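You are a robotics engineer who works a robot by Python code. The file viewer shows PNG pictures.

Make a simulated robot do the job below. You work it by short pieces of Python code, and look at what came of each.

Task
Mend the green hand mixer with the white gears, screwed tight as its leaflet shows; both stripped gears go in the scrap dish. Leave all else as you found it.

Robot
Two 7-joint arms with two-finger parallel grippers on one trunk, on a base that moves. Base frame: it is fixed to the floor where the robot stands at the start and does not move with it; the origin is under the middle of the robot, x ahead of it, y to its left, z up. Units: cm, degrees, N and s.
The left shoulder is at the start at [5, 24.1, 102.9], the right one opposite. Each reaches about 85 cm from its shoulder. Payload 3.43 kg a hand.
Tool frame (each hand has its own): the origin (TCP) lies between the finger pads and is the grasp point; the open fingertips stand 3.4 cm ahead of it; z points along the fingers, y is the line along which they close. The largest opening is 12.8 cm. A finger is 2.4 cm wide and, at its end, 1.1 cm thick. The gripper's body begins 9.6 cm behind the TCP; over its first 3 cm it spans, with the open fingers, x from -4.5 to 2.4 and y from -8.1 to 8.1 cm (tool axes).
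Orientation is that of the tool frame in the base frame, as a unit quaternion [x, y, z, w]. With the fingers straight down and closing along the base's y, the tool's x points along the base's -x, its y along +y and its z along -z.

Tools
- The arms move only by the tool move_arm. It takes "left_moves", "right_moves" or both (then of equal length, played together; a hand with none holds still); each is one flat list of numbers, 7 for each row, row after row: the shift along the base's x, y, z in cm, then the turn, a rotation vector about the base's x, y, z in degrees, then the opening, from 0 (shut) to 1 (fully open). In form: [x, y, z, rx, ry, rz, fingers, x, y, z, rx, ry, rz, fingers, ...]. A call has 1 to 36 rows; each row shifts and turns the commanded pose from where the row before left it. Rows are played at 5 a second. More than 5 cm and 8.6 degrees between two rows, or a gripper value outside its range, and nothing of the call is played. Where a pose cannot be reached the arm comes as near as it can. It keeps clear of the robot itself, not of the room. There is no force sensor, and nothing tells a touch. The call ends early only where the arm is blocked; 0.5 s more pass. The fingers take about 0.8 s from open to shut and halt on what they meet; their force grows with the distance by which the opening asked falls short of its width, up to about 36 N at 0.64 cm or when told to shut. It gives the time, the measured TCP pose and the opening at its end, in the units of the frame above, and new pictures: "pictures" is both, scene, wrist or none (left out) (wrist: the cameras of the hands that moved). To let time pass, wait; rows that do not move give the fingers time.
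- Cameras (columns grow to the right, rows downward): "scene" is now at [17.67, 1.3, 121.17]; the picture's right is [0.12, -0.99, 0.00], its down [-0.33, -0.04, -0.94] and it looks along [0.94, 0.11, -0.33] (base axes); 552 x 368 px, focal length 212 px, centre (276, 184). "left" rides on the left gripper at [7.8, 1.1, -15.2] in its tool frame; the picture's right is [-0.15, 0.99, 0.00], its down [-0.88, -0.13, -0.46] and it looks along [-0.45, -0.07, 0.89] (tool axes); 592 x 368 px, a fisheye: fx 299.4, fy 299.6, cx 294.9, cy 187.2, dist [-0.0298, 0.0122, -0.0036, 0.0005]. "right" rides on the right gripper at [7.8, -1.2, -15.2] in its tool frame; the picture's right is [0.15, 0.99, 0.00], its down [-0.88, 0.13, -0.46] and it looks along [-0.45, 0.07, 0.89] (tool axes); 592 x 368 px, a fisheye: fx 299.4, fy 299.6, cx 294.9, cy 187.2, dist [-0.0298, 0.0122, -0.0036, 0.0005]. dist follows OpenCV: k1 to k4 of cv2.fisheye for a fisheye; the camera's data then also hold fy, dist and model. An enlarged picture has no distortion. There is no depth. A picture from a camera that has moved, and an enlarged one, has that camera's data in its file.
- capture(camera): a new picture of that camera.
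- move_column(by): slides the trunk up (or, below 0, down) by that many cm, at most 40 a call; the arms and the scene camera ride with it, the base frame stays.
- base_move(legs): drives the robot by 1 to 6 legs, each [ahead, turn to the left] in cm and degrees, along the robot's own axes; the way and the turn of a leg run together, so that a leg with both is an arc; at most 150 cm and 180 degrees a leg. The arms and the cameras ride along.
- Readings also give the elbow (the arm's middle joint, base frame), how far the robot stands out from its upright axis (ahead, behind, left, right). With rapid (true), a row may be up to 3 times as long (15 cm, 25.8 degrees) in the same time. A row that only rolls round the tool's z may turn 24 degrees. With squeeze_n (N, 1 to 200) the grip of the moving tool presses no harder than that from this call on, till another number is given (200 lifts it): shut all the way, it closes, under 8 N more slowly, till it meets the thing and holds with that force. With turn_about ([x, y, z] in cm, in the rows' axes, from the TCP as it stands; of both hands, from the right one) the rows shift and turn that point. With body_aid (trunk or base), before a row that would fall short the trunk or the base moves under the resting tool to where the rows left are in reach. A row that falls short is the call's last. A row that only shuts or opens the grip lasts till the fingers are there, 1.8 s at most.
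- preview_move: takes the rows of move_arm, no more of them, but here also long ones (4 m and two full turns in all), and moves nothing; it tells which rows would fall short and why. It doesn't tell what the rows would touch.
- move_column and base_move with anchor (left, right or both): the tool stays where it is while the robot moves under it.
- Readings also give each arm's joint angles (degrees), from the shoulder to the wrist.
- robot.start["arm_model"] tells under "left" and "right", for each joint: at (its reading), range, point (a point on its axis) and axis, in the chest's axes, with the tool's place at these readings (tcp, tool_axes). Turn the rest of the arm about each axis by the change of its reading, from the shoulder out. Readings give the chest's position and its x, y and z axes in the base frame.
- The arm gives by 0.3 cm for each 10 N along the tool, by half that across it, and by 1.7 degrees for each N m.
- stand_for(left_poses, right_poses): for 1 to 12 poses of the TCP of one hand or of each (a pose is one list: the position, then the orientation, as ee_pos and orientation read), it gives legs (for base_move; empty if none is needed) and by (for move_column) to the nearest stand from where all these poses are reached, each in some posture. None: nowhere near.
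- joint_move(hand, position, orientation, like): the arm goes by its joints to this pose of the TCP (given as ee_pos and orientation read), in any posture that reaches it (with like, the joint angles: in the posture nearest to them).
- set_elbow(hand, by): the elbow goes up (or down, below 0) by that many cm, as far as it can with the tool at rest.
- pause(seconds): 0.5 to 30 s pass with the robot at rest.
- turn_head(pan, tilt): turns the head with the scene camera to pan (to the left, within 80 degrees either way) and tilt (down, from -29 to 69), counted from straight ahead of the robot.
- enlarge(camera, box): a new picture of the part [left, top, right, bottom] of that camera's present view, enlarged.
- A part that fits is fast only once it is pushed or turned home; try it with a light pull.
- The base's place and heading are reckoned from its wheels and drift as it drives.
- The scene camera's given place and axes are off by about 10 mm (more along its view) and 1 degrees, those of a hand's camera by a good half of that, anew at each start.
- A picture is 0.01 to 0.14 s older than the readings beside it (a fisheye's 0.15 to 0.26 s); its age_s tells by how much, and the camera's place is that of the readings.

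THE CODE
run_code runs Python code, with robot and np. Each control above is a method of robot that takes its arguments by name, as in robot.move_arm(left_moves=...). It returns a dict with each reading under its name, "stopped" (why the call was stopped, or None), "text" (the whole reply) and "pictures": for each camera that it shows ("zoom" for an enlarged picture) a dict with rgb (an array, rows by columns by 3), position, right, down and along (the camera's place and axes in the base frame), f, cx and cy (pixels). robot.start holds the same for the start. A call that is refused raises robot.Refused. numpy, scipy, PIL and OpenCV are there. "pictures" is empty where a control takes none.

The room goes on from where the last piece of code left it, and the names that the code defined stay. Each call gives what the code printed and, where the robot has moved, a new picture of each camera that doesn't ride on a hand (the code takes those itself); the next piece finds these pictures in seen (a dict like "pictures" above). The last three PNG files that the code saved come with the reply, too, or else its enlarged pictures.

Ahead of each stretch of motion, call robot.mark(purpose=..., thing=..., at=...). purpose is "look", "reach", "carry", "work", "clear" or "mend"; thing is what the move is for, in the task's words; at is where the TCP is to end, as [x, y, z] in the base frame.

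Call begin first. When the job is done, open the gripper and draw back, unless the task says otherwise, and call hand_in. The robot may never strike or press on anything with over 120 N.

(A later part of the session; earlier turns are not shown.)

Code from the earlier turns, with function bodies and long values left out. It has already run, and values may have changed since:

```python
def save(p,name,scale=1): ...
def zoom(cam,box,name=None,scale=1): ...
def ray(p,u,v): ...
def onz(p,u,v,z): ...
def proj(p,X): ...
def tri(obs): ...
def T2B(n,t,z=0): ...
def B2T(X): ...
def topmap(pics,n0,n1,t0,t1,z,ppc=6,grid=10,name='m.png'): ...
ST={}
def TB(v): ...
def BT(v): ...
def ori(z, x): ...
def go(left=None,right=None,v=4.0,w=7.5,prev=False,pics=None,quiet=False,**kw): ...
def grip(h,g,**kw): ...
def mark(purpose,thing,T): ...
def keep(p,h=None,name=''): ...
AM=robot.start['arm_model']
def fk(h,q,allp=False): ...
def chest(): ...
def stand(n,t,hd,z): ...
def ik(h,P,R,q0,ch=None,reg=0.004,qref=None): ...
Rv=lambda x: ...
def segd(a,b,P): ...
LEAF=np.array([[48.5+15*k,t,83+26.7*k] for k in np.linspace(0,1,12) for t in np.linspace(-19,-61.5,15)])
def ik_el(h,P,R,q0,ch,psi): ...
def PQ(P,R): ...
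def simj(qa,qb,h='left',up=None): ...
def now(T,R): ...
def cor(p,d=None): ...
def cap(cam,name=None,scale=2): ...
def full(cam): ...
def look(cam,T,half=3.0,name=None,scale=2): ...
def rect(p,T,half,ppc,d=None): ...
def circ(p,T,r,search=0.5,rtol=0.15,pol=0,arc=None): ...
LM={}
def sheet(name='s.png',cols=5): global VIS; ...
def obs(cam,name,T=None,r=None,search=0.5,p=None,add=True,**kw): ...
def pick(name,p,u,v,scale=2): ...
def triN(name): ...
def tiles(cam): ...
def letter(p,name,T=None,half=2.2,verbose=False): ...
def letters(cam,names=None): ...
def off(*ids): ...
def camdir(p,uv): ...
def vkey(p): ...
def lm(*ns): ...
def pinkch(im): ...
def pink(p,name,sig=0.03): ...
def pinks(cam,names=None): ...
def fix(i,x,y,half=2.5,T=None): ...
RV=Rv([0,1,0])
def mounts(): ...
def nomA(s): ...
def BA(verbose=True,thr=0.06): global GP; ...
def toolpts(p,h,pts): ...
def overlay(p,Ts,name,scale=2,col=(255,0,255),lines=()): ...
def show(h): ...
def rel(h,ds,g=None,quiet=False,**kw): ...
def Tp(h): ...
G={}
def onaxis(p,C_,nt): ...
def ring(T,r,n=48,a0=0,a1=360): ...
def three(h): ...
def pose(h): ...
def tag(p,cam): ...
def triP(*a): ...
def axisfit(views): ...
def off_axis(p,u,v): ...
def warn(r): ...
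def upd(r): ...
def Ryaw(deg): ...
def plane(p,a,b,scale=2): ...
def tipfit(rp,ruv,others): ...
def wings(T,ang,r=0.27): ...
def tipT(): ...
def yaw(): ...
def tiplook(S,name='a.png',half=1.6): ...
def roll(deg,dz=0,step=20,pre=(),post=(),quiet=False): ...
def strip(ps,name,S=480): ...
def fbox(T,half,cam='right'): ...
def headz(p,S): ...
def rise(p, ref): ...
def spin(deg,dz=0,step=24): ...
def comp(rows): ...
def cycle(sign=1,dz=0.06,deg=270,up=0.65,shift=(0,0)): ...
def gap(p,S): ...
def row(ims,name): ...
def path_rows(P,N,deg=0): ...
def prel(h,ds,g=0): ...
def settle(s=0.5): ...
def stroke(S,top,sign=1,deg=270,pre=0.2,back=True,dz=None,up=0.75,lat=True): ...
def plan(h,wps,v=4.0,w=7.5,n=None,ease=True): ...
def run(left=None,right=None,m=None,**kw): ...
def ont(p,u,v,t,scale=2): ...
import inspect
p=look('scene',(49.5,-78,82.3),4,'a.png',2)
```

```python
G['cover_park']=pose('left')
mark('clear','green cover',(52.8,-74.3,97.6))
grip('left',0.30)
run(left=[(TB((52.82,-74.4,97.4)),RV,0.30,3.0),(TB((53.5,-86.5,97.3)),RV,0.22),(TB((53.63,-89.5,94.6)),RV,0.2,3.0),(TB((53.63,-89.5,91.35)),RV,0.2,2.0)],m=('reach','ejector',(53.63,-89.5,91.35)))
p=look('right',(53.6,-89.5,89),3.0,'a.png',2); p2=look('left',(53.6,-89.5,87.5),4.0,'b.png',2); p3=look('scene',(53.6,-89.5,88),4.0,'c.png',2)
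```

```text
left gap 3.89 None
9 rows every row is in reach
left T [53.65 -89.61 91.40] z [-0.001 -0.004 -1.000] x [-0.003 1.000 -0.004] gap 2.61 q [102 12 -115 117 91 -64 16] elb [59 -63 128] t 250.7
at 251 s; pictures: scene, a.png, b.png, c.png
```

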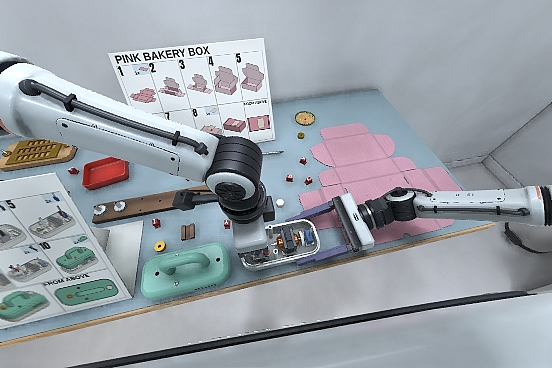

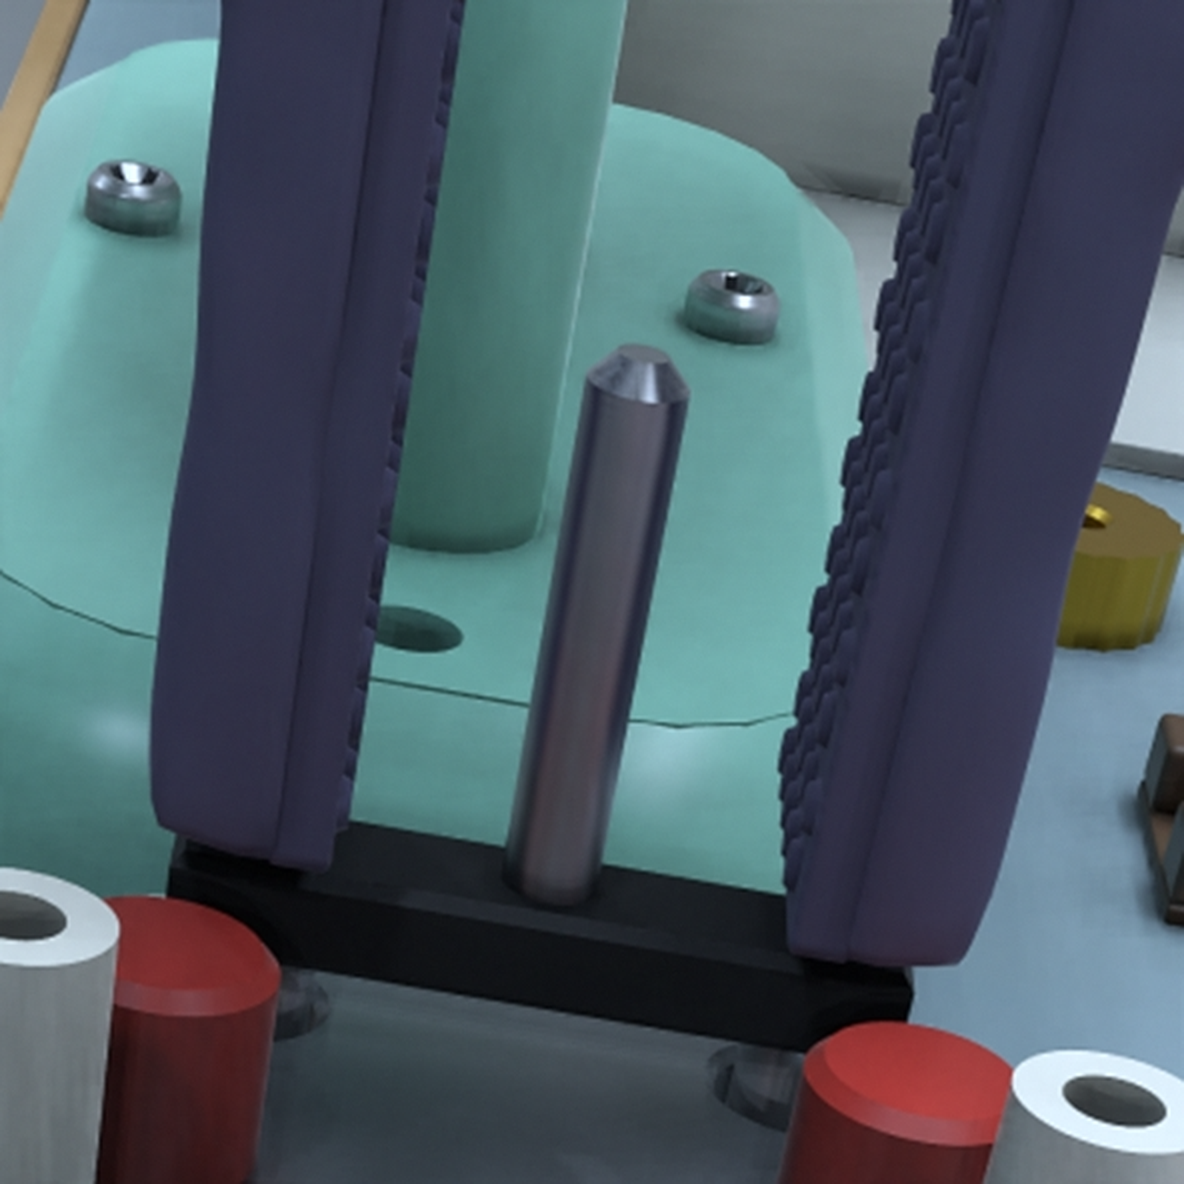

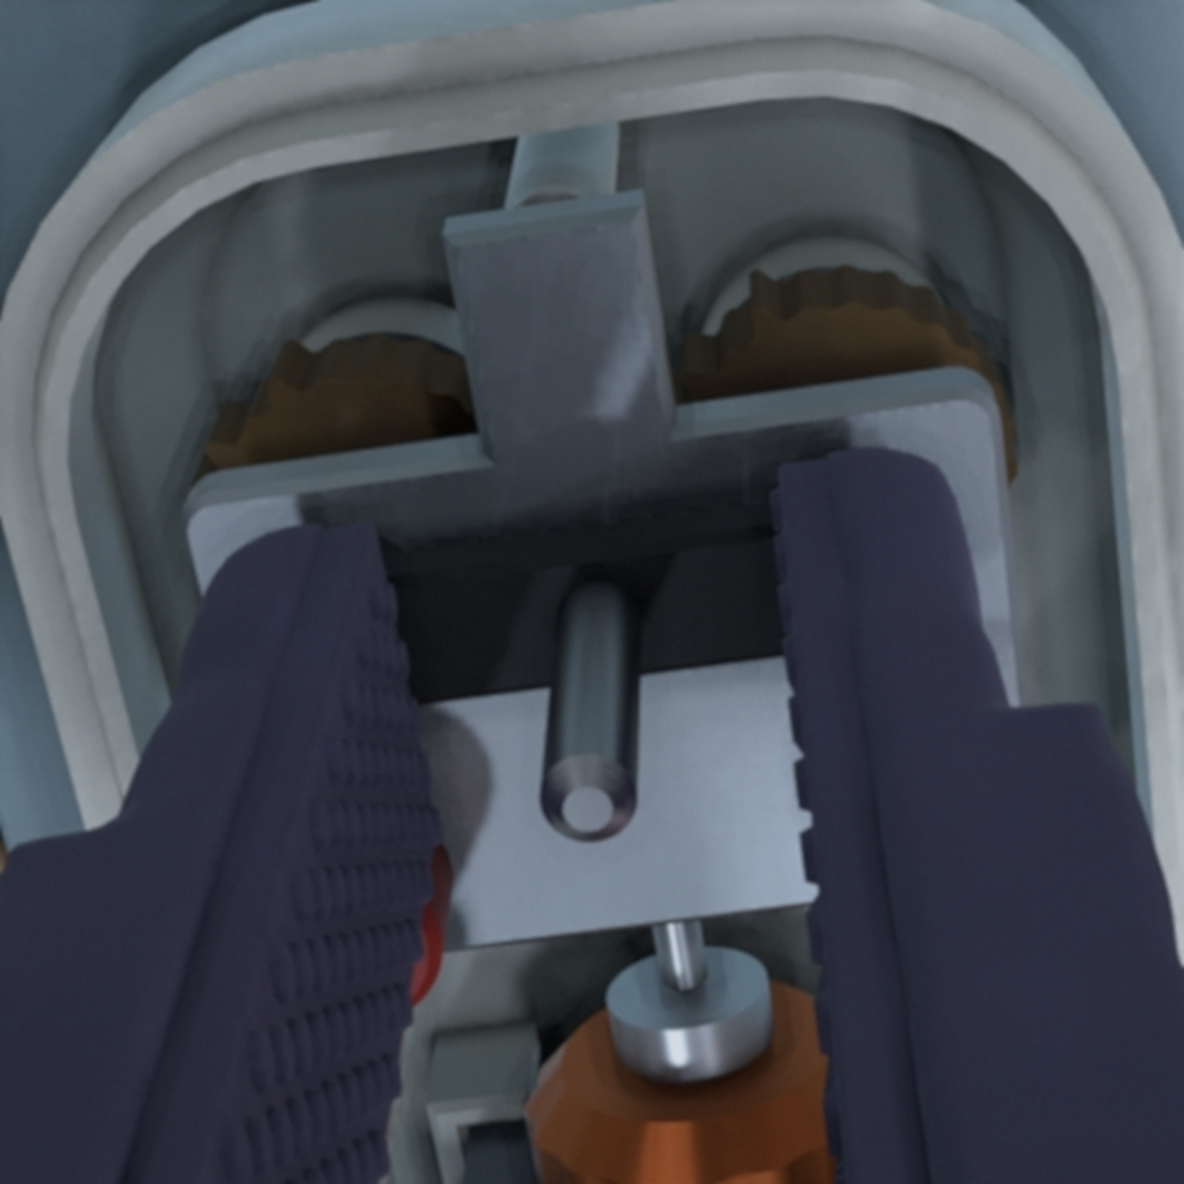

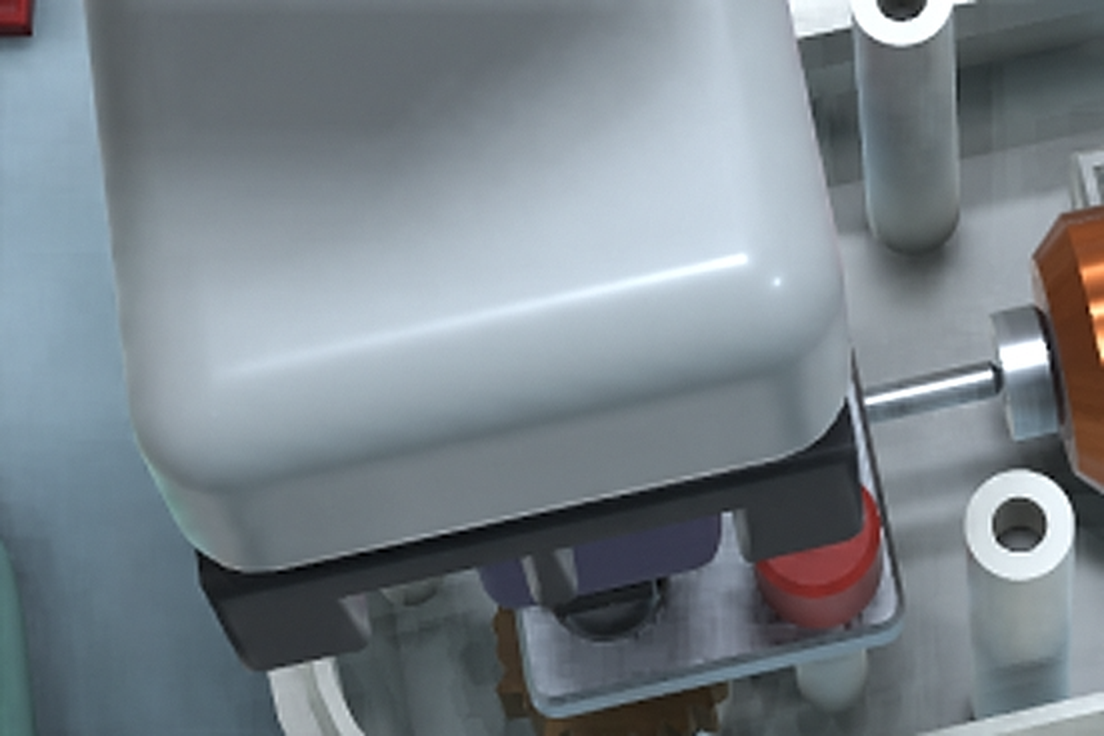

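```python
grip('left',0.0); G['ej']=pose('left'); show('left')
EJ0=dict(r=look('right',(53.6,-89.5,89),3.0),l=look('left',(53.6,-89.5,87.5),4.0))
mark('carry','ejector',(53.63,-89.6,96.9))
rel('left',[(0,0,0.5),(0,0,1.0),(0,0,1.5),(0,0,1.5),(0,0,1.0)])
p=look('right',(53.6,-89.5,90),4.5,'a.png',2); p2=cap('left','b.png'); p3=cap('scene','c.png')
```

```text
left gap 0.45 None
left T [53.64 -89.62 91.40] z [-0.001 -0.003 -1.000] x [-0.003 1.000 -0.003] gap 0.45 q [102 12 -115 117 91 -64 16] elb [59 -63 128] t 251.3
left T [53.57 -89.58 96.79] z [-0.001 -0.004 -1.000] x [-0.002 1.000 -0.004] gap 0.45 q [107 14 -109 118 98 -70 14] elb [59 -61 130] t 252.8
at 253 s; pictures: scene, a.png, b.png, c.png
```

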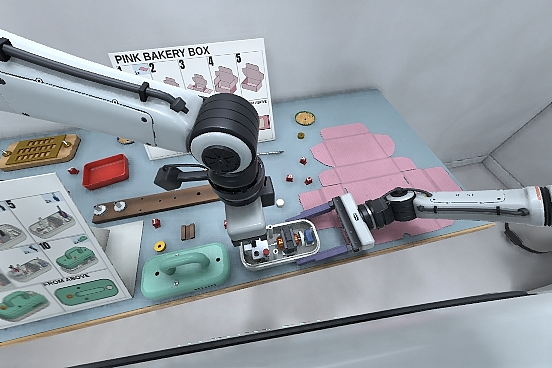

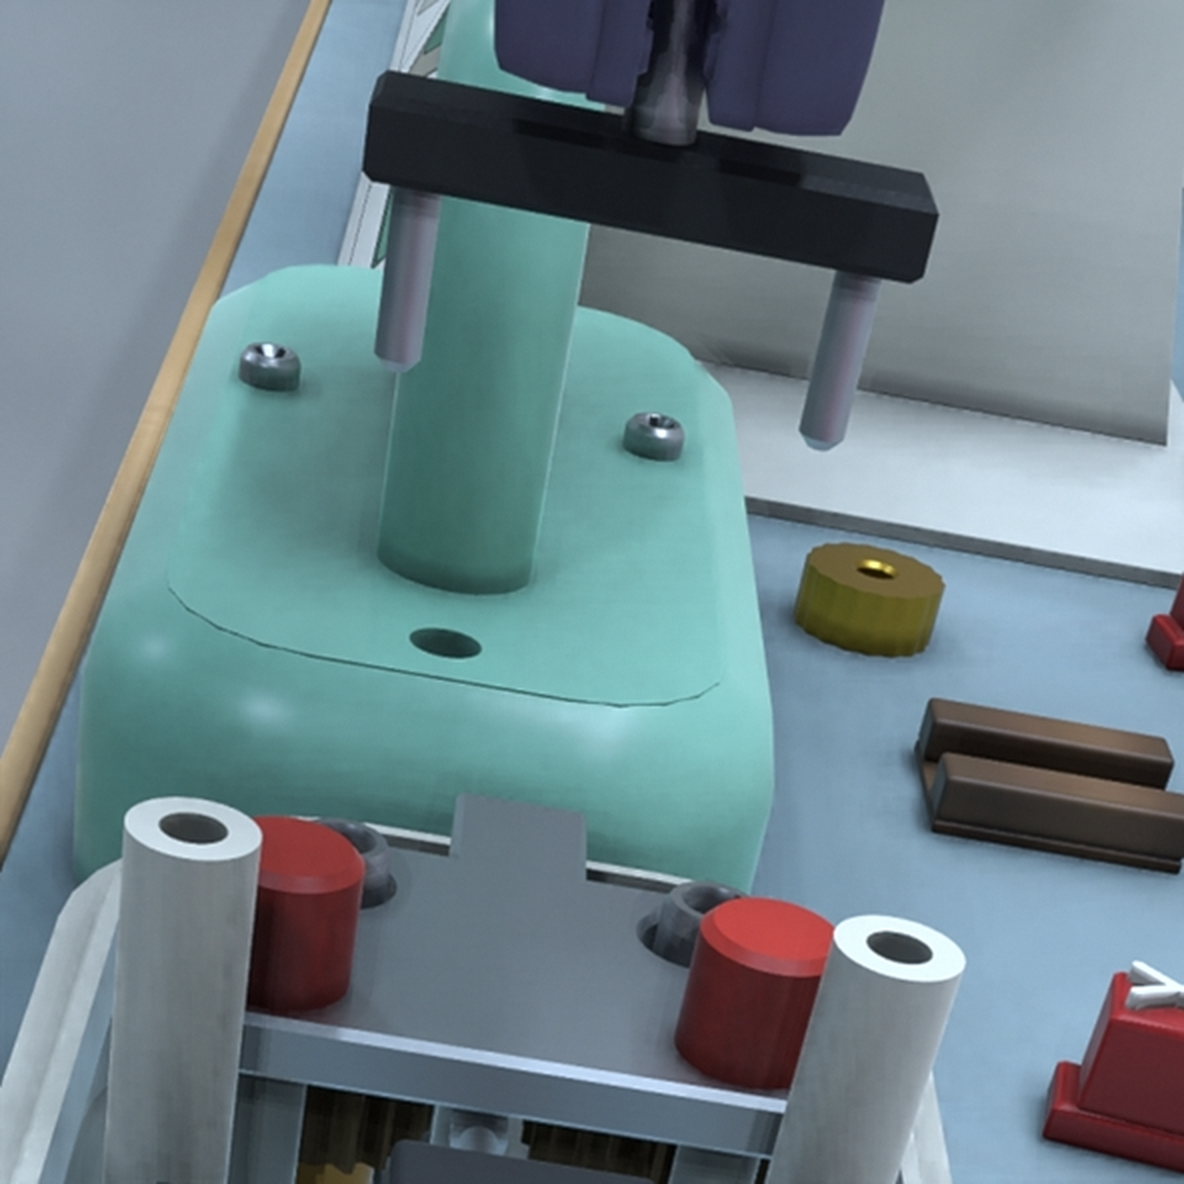

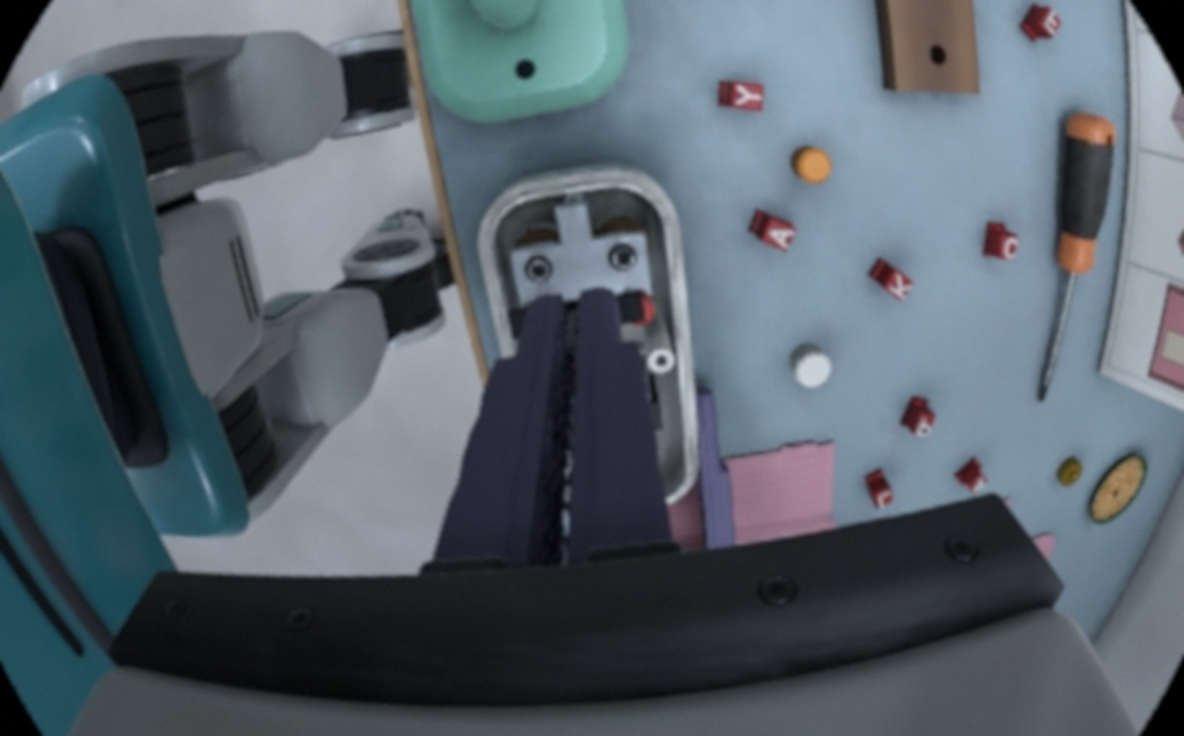

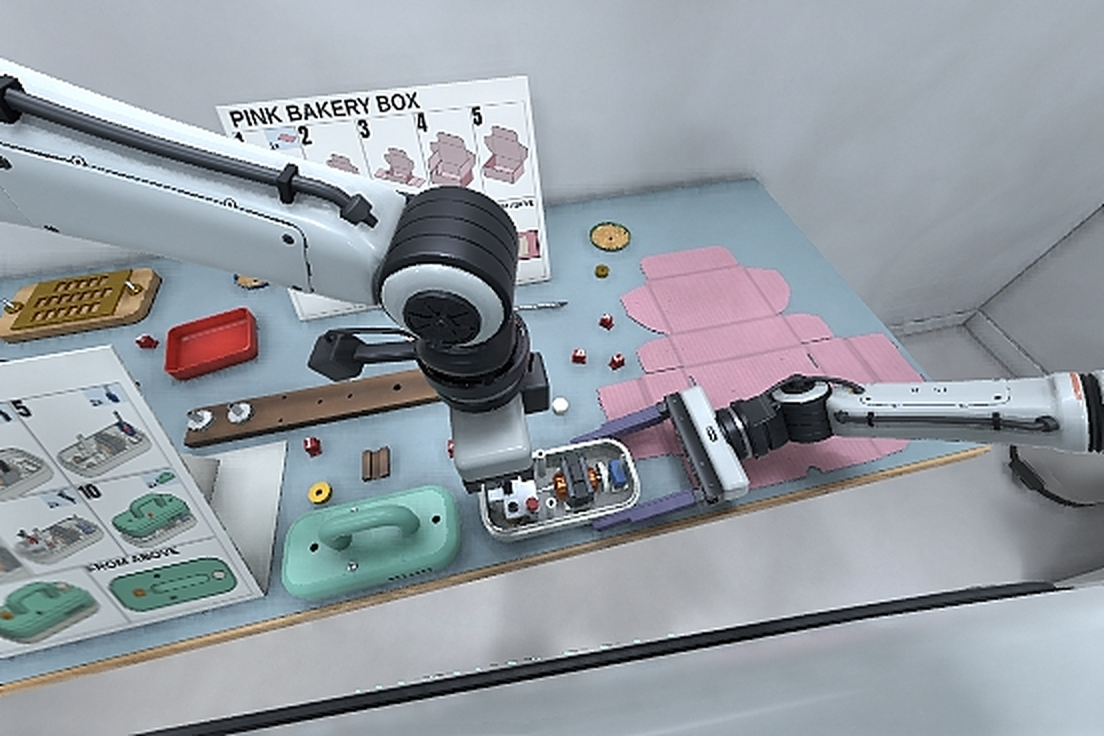

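```python
EJ1=dict(r=p,pose=pose('left'))
for (u,v) in [(397,368),(822,445),(668,135),(368,175),(922,278)]:
    print(ont(p,u,v,-89.5).round(2))
VIS=[]
pl=look('left',(53.63,-89.5,86.9),3.6,'b.png',2); SP1=pl
obs('left','spn',(51.8,-89.5,86.95),0.3,0.25,p=pl,rtol=0.3,add=False); obs('left','spf',(55.5,-89.5,86.95),0.3,0.25,p=pl,rtol=0.3,add=False)
ps=look('scene',(73.1,-60.6,83.5),5,'a.png',2); RK=ps
obs('scene','en',(71.3,-60.6,83.49),0.3,0.5,p=ps,rtol=0.3,pol=1); obs('scene','ef',(75.0,-60.6,83.49),0.3,0.5,p=ps,rtol=0.3,pol=1)
obs('scene','h2',add=False); 
sheet('c.png')
print({k:(v['T'],v['r']) for k,v in LM.items()})
```

```text
[ 51.86 -89.5   91.01]
[ 55.58 -89.5   91.02]
[ 53.78 -89.5   93.01]
[ 51.43 -89.5   92.36]
[ 56.07 -89.5   92.37]
179 left spn [ 51.74 -89.57  86.95] r 0.335 s 4.11
179 left spf [ 55.45 -89.56  86.95] r 0.336 s 4.23
179 scene en [ 71.1  -60.53  83.49] r 0.269 s 4.92
180 scene ef [ 74.82 -60.51  83.49] r 0.266 s 4.4
181 scene h2 [ 73.08 -76.06  83.47] r 0.56 s 5.04
Traceback (most recent call last):
  File "code106", line 12, in <module>
    print({k:(v['T'],v['r']) for k,v in LM.items()})
                     ~^^^^^
KeyError: 'r'
at 253 s; pictures: b.png, a.png, c.png
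```

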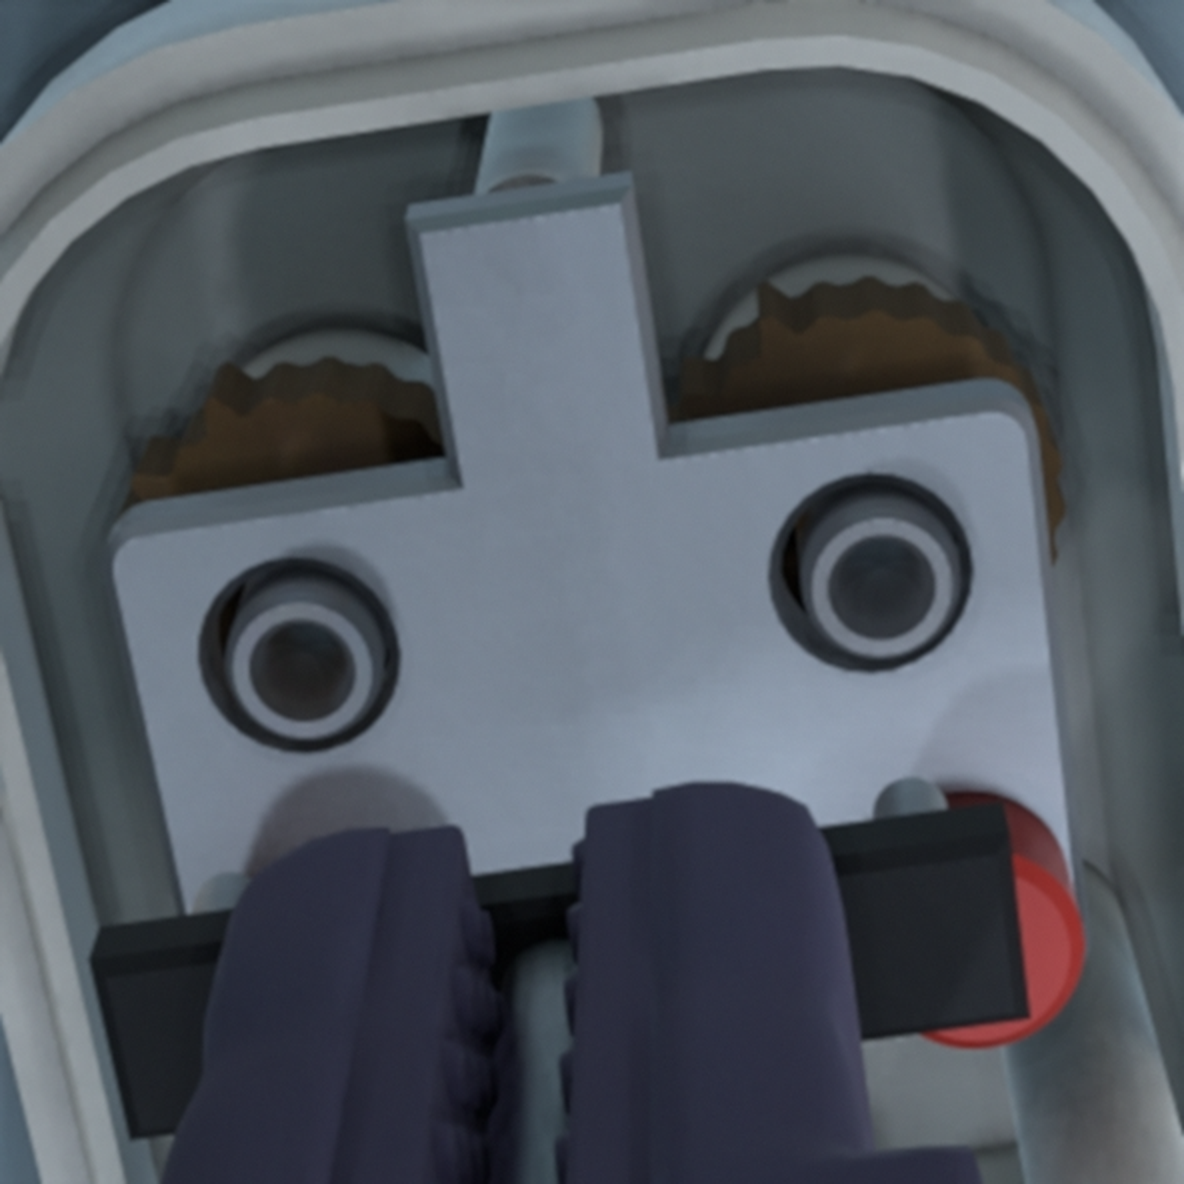

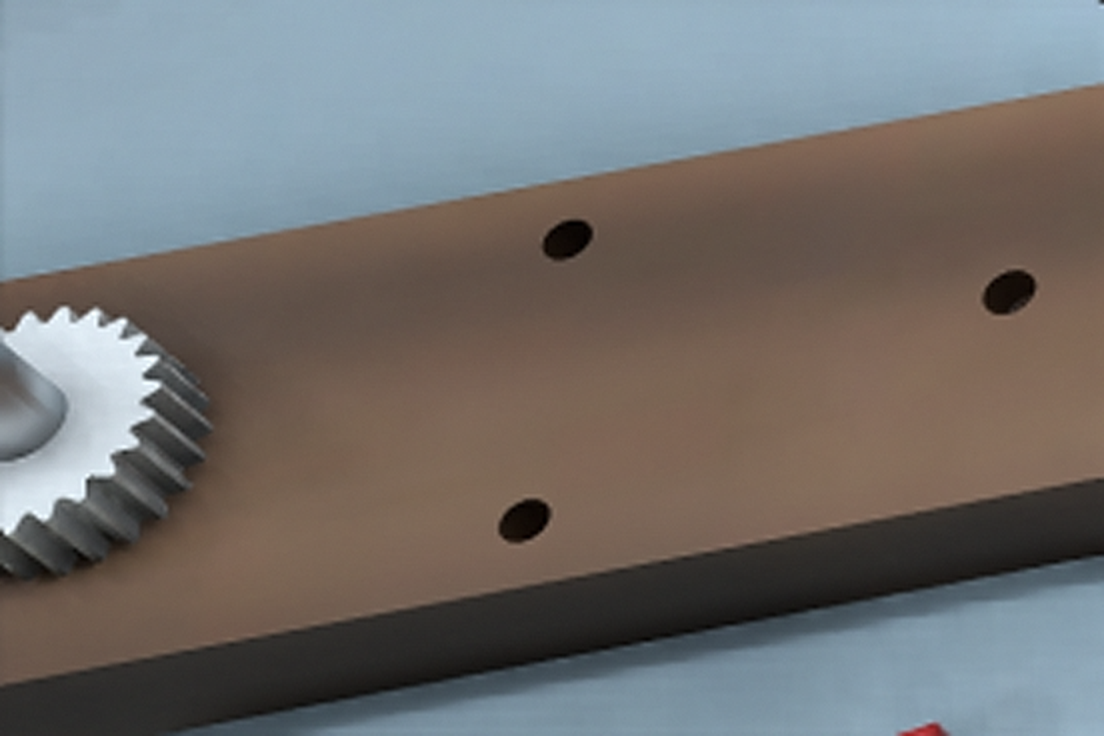

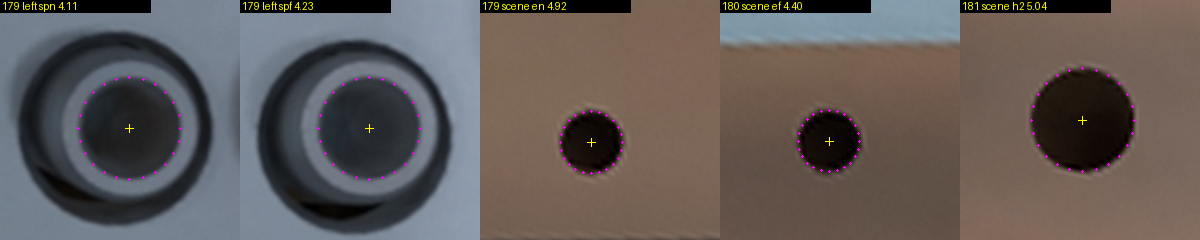

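```python
F=cap('right','a.png'); A1=F
pz=look('right',(62,-58,92),14,'b.png',2); A2=pz
ps=look('scene',(62,-56,92),16,'c.png',2); A3=ps
```

```text
at 253 s; pictures: a.png, c.png
```

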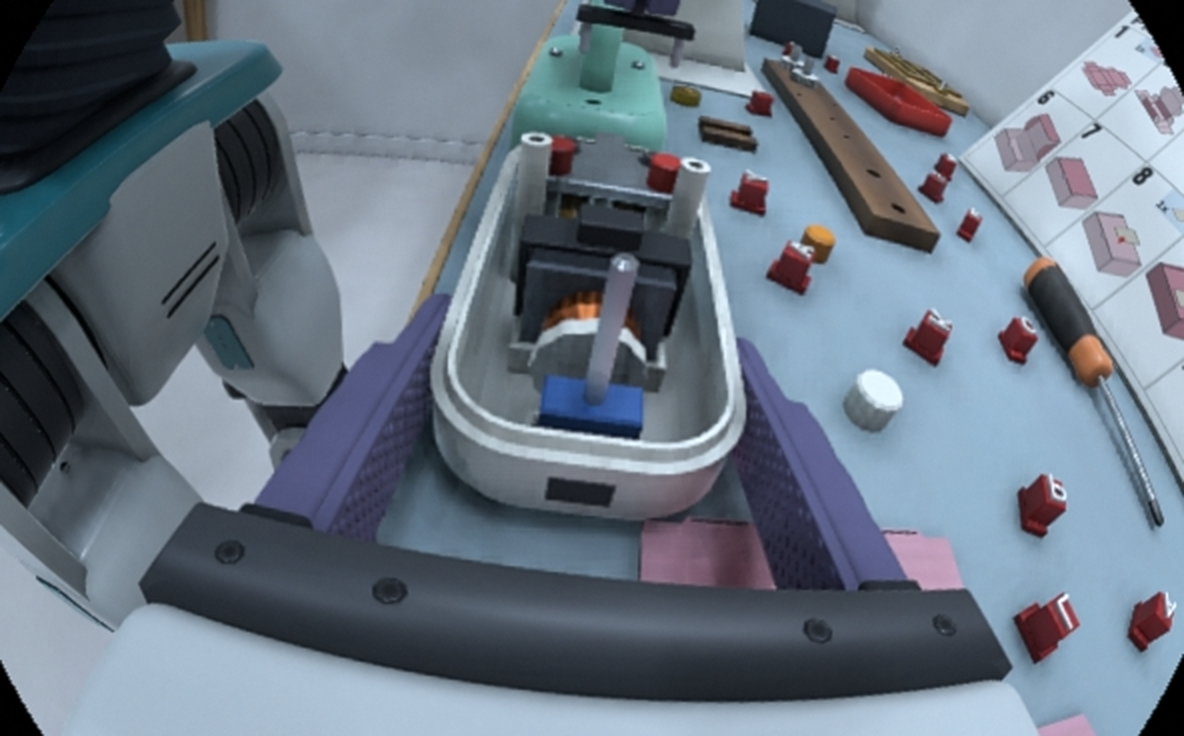

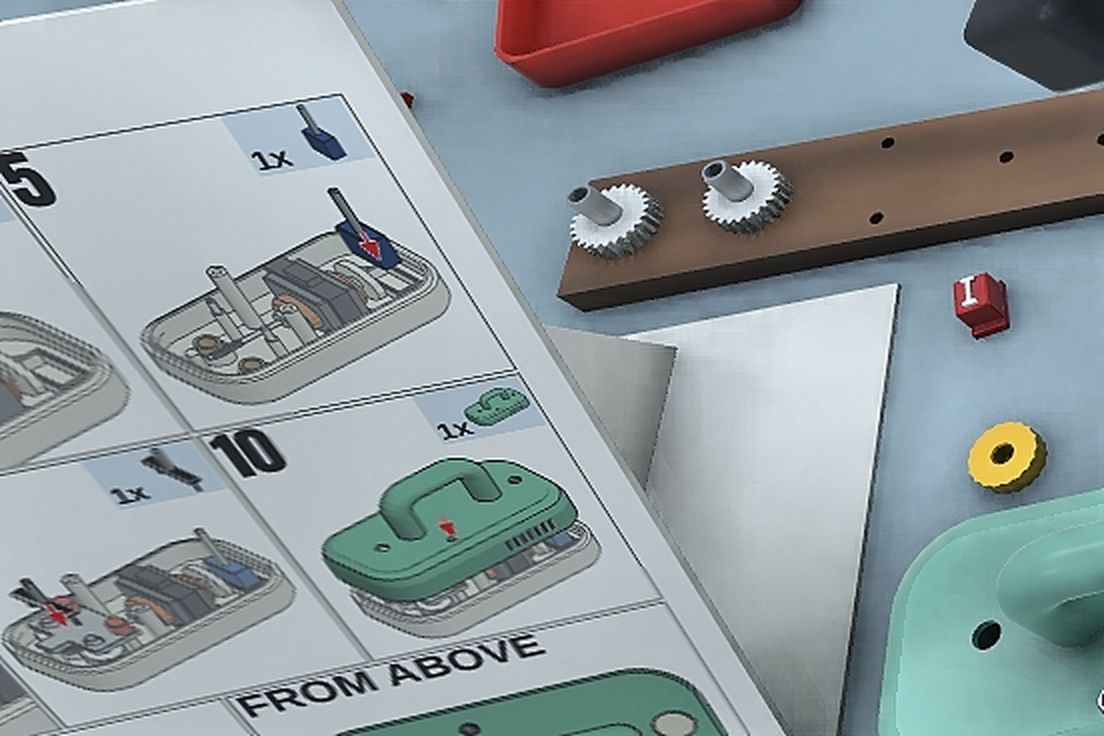

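```python
def onz(p,u,v,z,scale=2):
    o,d=ray(cor(p),u/scale-.25,v/scale-.25); o=BT(o);d=BT(d); return o+d*(z-o[2])/d[2]
g0=onz(A3,677,346,82.4); print('gusset rear',g0, 'front dir',onz(A3,650,490,82.4))
print('gusset up',ont(A3,548,326,g0[1]))
print('flap',onz(A3,896,284,82.4),onz(A3,835,736,82.4))
print('edge',ont(A3,342,0,-61.3),ont(A3,790,736,-61.3))
print(LEAF)
print('gear tops',onz(A3,579,195,86.8),onz(A3,714,171,86.8))
ch=chest(); q0=ST['left_joint angles']
for T in [(73,-66,93),(73,-60.5,91),(73,-60.5,88.2)]:
    q,e,E,W=ik('left',TB(T),RV,q0); print(T,q.round(),round(e,2),E.round(),W.round(), min(segd(BT(ch[0]+ch[1]@np.array(AM['left']['point'][1])),E,LEAF),segd(E,W,LEAF)))
    for psi in (0,20,40,60): 
        q,e,E,c=ik_el('left',TB(T),RV,q,ch,psi); print('   ',psi,q.round(),round(e,2),E.round(),round(c,1))
go(left=[(TB((62,-80,96.5)),RV,None),(TB((73,-66,92.5)),RV,None),(TB((73,-60.5,90.3)),RV,None)],prev=True)
```

```text
gusset rear [ 67.53 -52.87  82.4 ] front dir [ 61.6  -53.13  82.4 ]
gusset up [ 65.58 -52.87  88.84]
flap [ 68.49 -61.07  82.4 ] [ 51.21 -61.24  82.4 ]
edge [ 64.03 -61.3  107.88] [ 50.81 -61.3   85.06]
[[ 48.5  -19.    83.  ]
 [ 48.5  -22.04  83.  ]
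 [ 48.5  -25.07  83.  ]
 [ 48.5  -28.11  83.  ]
 [ 48.5  -31.14  83.  ]
 [ 48.5  -34.18  83.  ]
 [ 48.5  -37.21  83.  ]
 [ 48.5  -40.25  83.  ]
 [ 48.5  -43.29  83.  ]
 [ 48.5  -46.32  83.  ]
 [ 48.5  -49.36  83.  ]
 [ 48.5  -52.39  83.  ]
 [ 48.5  -55.43  83.  ]
 [ 48.5  -58.46  83.  ]
 [ 48.5  -61.5   83.  ]
 [ 49.86 -19.    85.43]
 [ 49.86 -22.04  85.43]
 [ 49.86 -25.07  85.43]
 [ 49.86 -28.11  85.43]
 [ 49.86 -31.14  85.43]
 [ 49.86 -34.18  85.43]
 [ 49.86 -37.21  85.43]
 [ 49.86 -40.25  85.43]
 [ 49.86 -43.29  85.43]
 [ 49.86 -46.32  85.43]
 [ 49.86 -49.36  85.43]
 [ 49.86 -52.39  85.43]
 [ 49.86 -55.43  85.43]
 [ 49.86 -58.46  85.43]
 [ 49.86 -61.5   85.43]
 [ 51.23 -19.    87.85]
 [ 51.23 -22.04  87.85]
 [ 51.23 -25.07  87.85]
 [ 51.23 -28.11  87.85]
 [ 51.23 -31.14  87.85]
 [ 51.23 -34.18  87.85]
 [ 51.23 -37.21  87.85]
 [ 51.23 -40.25  87.85]
 [ 51.23 -43.29  87.85]
 [ 51.23 -46.32  87.85]
 [ 51.23 -49.36  87.85]
 [ 51.23 -52.39  87.85]
 [ 51.23 -55.43  87.85]
 [ 51.23 -58.46  87.85]
 [ 51.23 -61.5   87.85]
 [ 52.59 -19.    90.28]
 [ 52.59 -22.04  90.28]
 [ 52.59 -25.07  90.28]
 [ 52.59 -28.11  90.28]
 [ 52.59 -31.14  90.28]
 [ 52.59 -34.18  90.28]
 [ 52.59 -37.21  90.28]
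 [ 52.59 -40.25  90.28]
 [ 52.59 -43.29  90.28]
 [ 52.59 -46.32  90.28]
 [ 52.59 -49.36  90.28]
 [ 52.59 -52.39  90.28]
 [ 52.59 -55.43  90.28]
 [ 52.59 -58.46  90.28]
 [ 52.59 -61.5   90.28]
 [ 53.95 -19.    92.71]
 [ 53.95 -22.04  92.71]
 [ 53.95 -25.07  92.71]
 [ 53.95 -28.11  92.71]
 [ 53.95 -31.14  92.71]
 [ 53.95 -34.18  92.71]
 [ 53.95 -37.21  92.71]
 [ 53.95 -40.25  92.71]
 [ 53.95 -43.29  92.71]
 [ 53.95 -46.32  92.71]
 [ 53.95 -49.36  92.71]
 [ 53.95 -52.39  92.71]
 [ 53.95 -55.43  92.71]
 [ 53.95 -58.46  92.71]
 [ 53.95 -61.5   92.71]
 [ 55.32 -19.    95.14]
 [ 55.32 -22.04  95.14]
 [ 55.32 -25.07  95.14]
 [ 55.32 -28.11  95.14]
 [ 55.32 -31.14  95.14]
 [ 55.32 -34.18  95.14]
 [ 55.32 -37.21  95.14]
 [ 55.32 -40.25  95.14]
 [ 55.32 -43.29  95.14]
 [ 55.32 -46.32  95.14]
 [ 55.32 -49.36  95.14]
 [ 55.32 -52.39  95.14]
 [ 55.32 -55.43  95.14]
 [ 55.32 -58.46  95.14]
 [ 55.32 -61.5   95.14]
 [ 56.68 -19.    97.56]
 [ 56.68 -22.04  97.56]
 [ 56.68 -25.07  97.56]
 [ 56.68 -28.11  97.56]
 [ 56.68 -31.14  97.56]
 [ 56.68 -34.18  97.56]
 [ 56.68 -37.21  97.56]
 [ 56.68 -40.25  97.56]
 [ 56.68 -43.29  97.56]
 [ 56.68 -46.32  97.56]
 [ 56.68 -49.36  97.56]
 [ 56.68 -52.39  97.56]
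 [ 56.68 -55.43  97.56]
 [ 56.68 -58.46  97.56]
 [ 56.68 -61.5   97.56]
 [ 58.05 -19.    99.99]
 [ 58.05 -22.04  99.99]
 [ 58.05 -25.07  99.99]
 [ 58.05 -28.11  99.99]
 [ 58.05 -31.14  99.99]
 [ 58.05 -34.18  99.99]
 [ 58.05 -37.21  99.99]
 [ 58.05 -40.25  99.99]
 [ 58.05 -43.29  99.99]
 [ 58.05 -46.32  99.99]
 [ 58.05 -49.36  99.99]
 [ 58.05 -52.39  99.99]
 [ 58.05 -55.43  99.99]
 [ 58.05 -58.46  99.99]
 [ 58.05 -61.5   99.99]
 [ 59.41 -19.   102.42]
 [ 59.41 -22.04 102.42]
 [ 59.41 -25.07 102.42]
 [ 59.41 -28.11 102.42]
 [ 59.41 -31.14 102.42]
 [ 59.41 -34.18 102.42]
 [ 59.41 -37.21 102.42]
 [ 59.41 -40.25 102.42]
 [ 59.41 -43.29 102.42]
 [ 59.41 -46.32 102.42]
 [ 59.41 -49.36 102.42]
 [ 59.41 -52.39 102.42]
 [ 59.41 -55.43 102.42]
 [ 59.41 -58.46 102.42]
 [ 59.41 -61.5  102.42]
 [ 60.77 -19.   104.85]
 [ 60.77 -22.04 104.85]
 [ 60.77 -25.07 104.85]
 [ 60.77 -28.11 104.85]
 [ 60.77 -31.14 104.85]
 [ 60.77 -34.18 104.85]
 [ 60.77 -37.21 104.85]
 [ 60.77 -40.25 104.85]
 [ 60.77 -43.29 104.85]
 [ 60.77 -46.32 104.85]
 [ 60.77 -49.36 104.85]
 [ 60.77 -52.39 104.85]
 [ 60.77 -55.43 104.85]
 [ 60.77 -58.46 104.85]
 [ 60.77 -61.5  104.85]
 [ 62.14 -19.   107.27]
 [ 62.14 -22.04 107.27]
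 [ 62.14 -25.07 107.27]
 [ 62.14 -28.11 107.27]
 [ 62.14 -31.14 107.27]
 [ 62.14 -34.18 107.27]
 [ 62.14 -37.21 107.27]
 [ 62.14 -40.25 107.27]
 [ 62.14 -43.29 107.27]
 [ 62.14 -46.32 107.27]
 [ 62.14 -49.36 107.27]
 [ 62.14 -52.39 107.27]
 [ 62.14 -55.43 107.27]
 [ 62.14 -58.46 107.27]
 [ 62.14 -61.5  107.27]
 [ 63.5  -19.   109.7 ]
 [ 63.5  -22.04 109.7 ]
 [ 63.5  -25.07 109.7 ]
 [ 63.5  -28.11 109.7 ]
 [ 63.5  -31.14 109.7 ]
 [ 63.5  -34.18 109.7 ]
 [ 63.5  -37.21 109.7 ]
 [ 63.5  -40.25 109.7 ]
 [ 63.5  -43.29 109.7 ]
 [ 63.5  -46.32 109.7 ]
 [ 63.5  -49.36 109.7 ]
 [ 63.5  -52.39 109.7 ]
 [ 63.5  -55.43 109.7 ]
 [ 63.5  -58.46 109.7 ]
 [ 63.5  -61.5  109.7 ]]
gear tops [ 72.52 -50.92  86.8 ] [ 72.53 -55.87  86.8 ]
(73, -66, 93) [ 102.   46. -117.   94.   97.  -71.  -41.] 0.0 [ 53. -46. 126.] [ 73. -66. 117.] 10.269550381336114
    0 [ 119.   32. -146.   93.  118.  -54.  -48.] 0.69 [ 54. -51. 134.] 12.1
    20 [ 119.   33. -146.   93.  118.  -54.  -47.] 0.42 [ 54. -51. 134.] 12.0
    40 [ 119.   34. -146.   94.  117.  -54.  -47.] 0.09 [ 54. -51. 134.] 11.8
    60 [ 111.   41. -131.   94.  106.  -63.  -43.] 0.0 [ 53. -48. 130.] 11.0
(73, -60.5, 91) [ 101.   52. -119.   92.   96.  -69.  -48.] 0.0 [ 51. -43. 125.] [ 73. -61. 115.] 8.46069044911234
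    0 [ 116.   40. -146.   91.  114.  -55.  -53.] 0.73 [ 53. -48. 131.] 10.1
    20 [ 117.   41. -146.   92.  113.  -55.  -53.] 0.47 [ 52. -48. 132.] 10.0
    40 [ 117.   42. -146.   92.  113.  -54.  -53.] 0.14 [ 52. -47. 132.] 9.9
    60 [ 110.   48. -134.   92.  104.  -62.  -50.] 0.0 [ 51. -45. 128.] 9.3
(73, -60.5, 88.2) [  98.   51. -121.   91.   95.  -66.  -48.] 0.0 [ 51. -44. 124.] [ 73. -61. 112.] 6.4717370709386035
    0 [ 112.   39. -146.   89.  113.  -52.  -53.] 0.71 [ 54. -48. 130.] 8.3
    20 [ 113.   40. -146.   90.  112.  -52.  -53.] 0.44 [ 53. -48. 130.] 8.2
    40 [ 113.   41. -146.   91.  111.  -51.  -52.] 0.12 [ 53. -48. 130.] 8.0
    60 [ 105.   47. -132.   91.  102.  -59.  -49.] 0.0 [ 52. -45. 127.] 7.3
11 rows every row is in reach
at 253 s; pictures: scene
```

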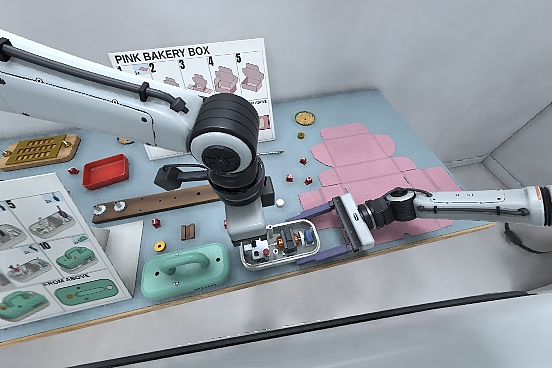

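```python
F=cap('scene'); c,C=chest(); _,_,pts=fk('left',ST['left_joint angles'],True); P=[BT(c+C@x) for x in pts]
print(np.round(P,1), BT(F['position']))
E,W=P[3],P[5]; o=BT(cor(F)['position']); u=(W-E)/np.linalg.norm(W-E); s=np.cross(u,(W+E)/2-o); s/=np.linalg.norm(s)
lines=[np.array([E+k*s,W+k*s]) for k in (-5,-4,-3,0,3,4,5)]
marks=[W-u*k for k in (0,5,10,15,20,25)]
im=overlay(F,np.array(marks),None,3,lines=lines); im.crop((0,100,1100,900)).save('a.png')
```

```text
[[ 28.4 -71.7 122.2]
 [ 28.8 -65.3 122.2]
 [ 37.6 -63.6 124.8]
 [ 58.5 -61.5 130.5]
 [ 58.2 -70.9 127.5]
 [ 53.6 -89.5 120.5]
 [ 53.6 -89.5 115. ]] [ 37.04 -91.18 134.29]
at 253 s; pictures: a.png
```

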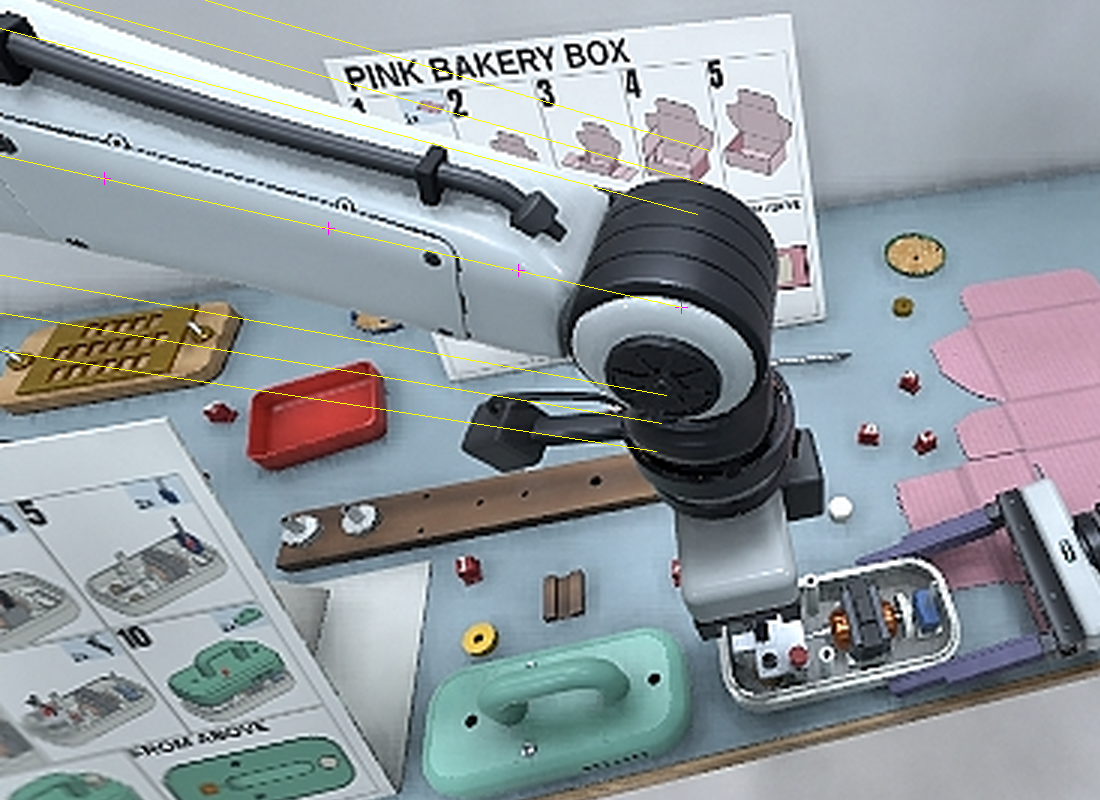

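```python
Rr=Ryaw(0.3)
def clear():
    c,C=chest(); _,_,pts=fk('left',ST['left_joint angles'],True); P=[BT(c+C@x) for x in pts]
    return round(min(segd(P[1],P[3],LEAF),segd(P[3],P[5],LEAF)),1)
run(left=[(TB((62,-81,95.5)),RV,None),(TB((72.3,-66,92.0)),Rr,None),(TB((72.97,-60.6,89.8)),Rr,None,2.5)],m=('carry','ejector',(72.97,-60.6,88.0)))
print('clear',clear())
p=look('scene',(73,-60.5,84.5),3.2,'a.png',2); p2=look('left',(73,-60.5,83.8),3.2,'b.png',2); p3=look('right',(73,-60.5,84.3),3.2,'c.png',2)
```

```text
12 rows every row is in reach
left T [73.11 -60.68 89.94] z [-0.001 0.002 -1.000] x [-0.002 1.000 0.002] gap 0.45 q [99 51 -120 91 95 -67 -48] elb [51 -44 125] t 256.6
clear 7.8
at 257 s; pictures: scene, a.png, b.png, c.png
```

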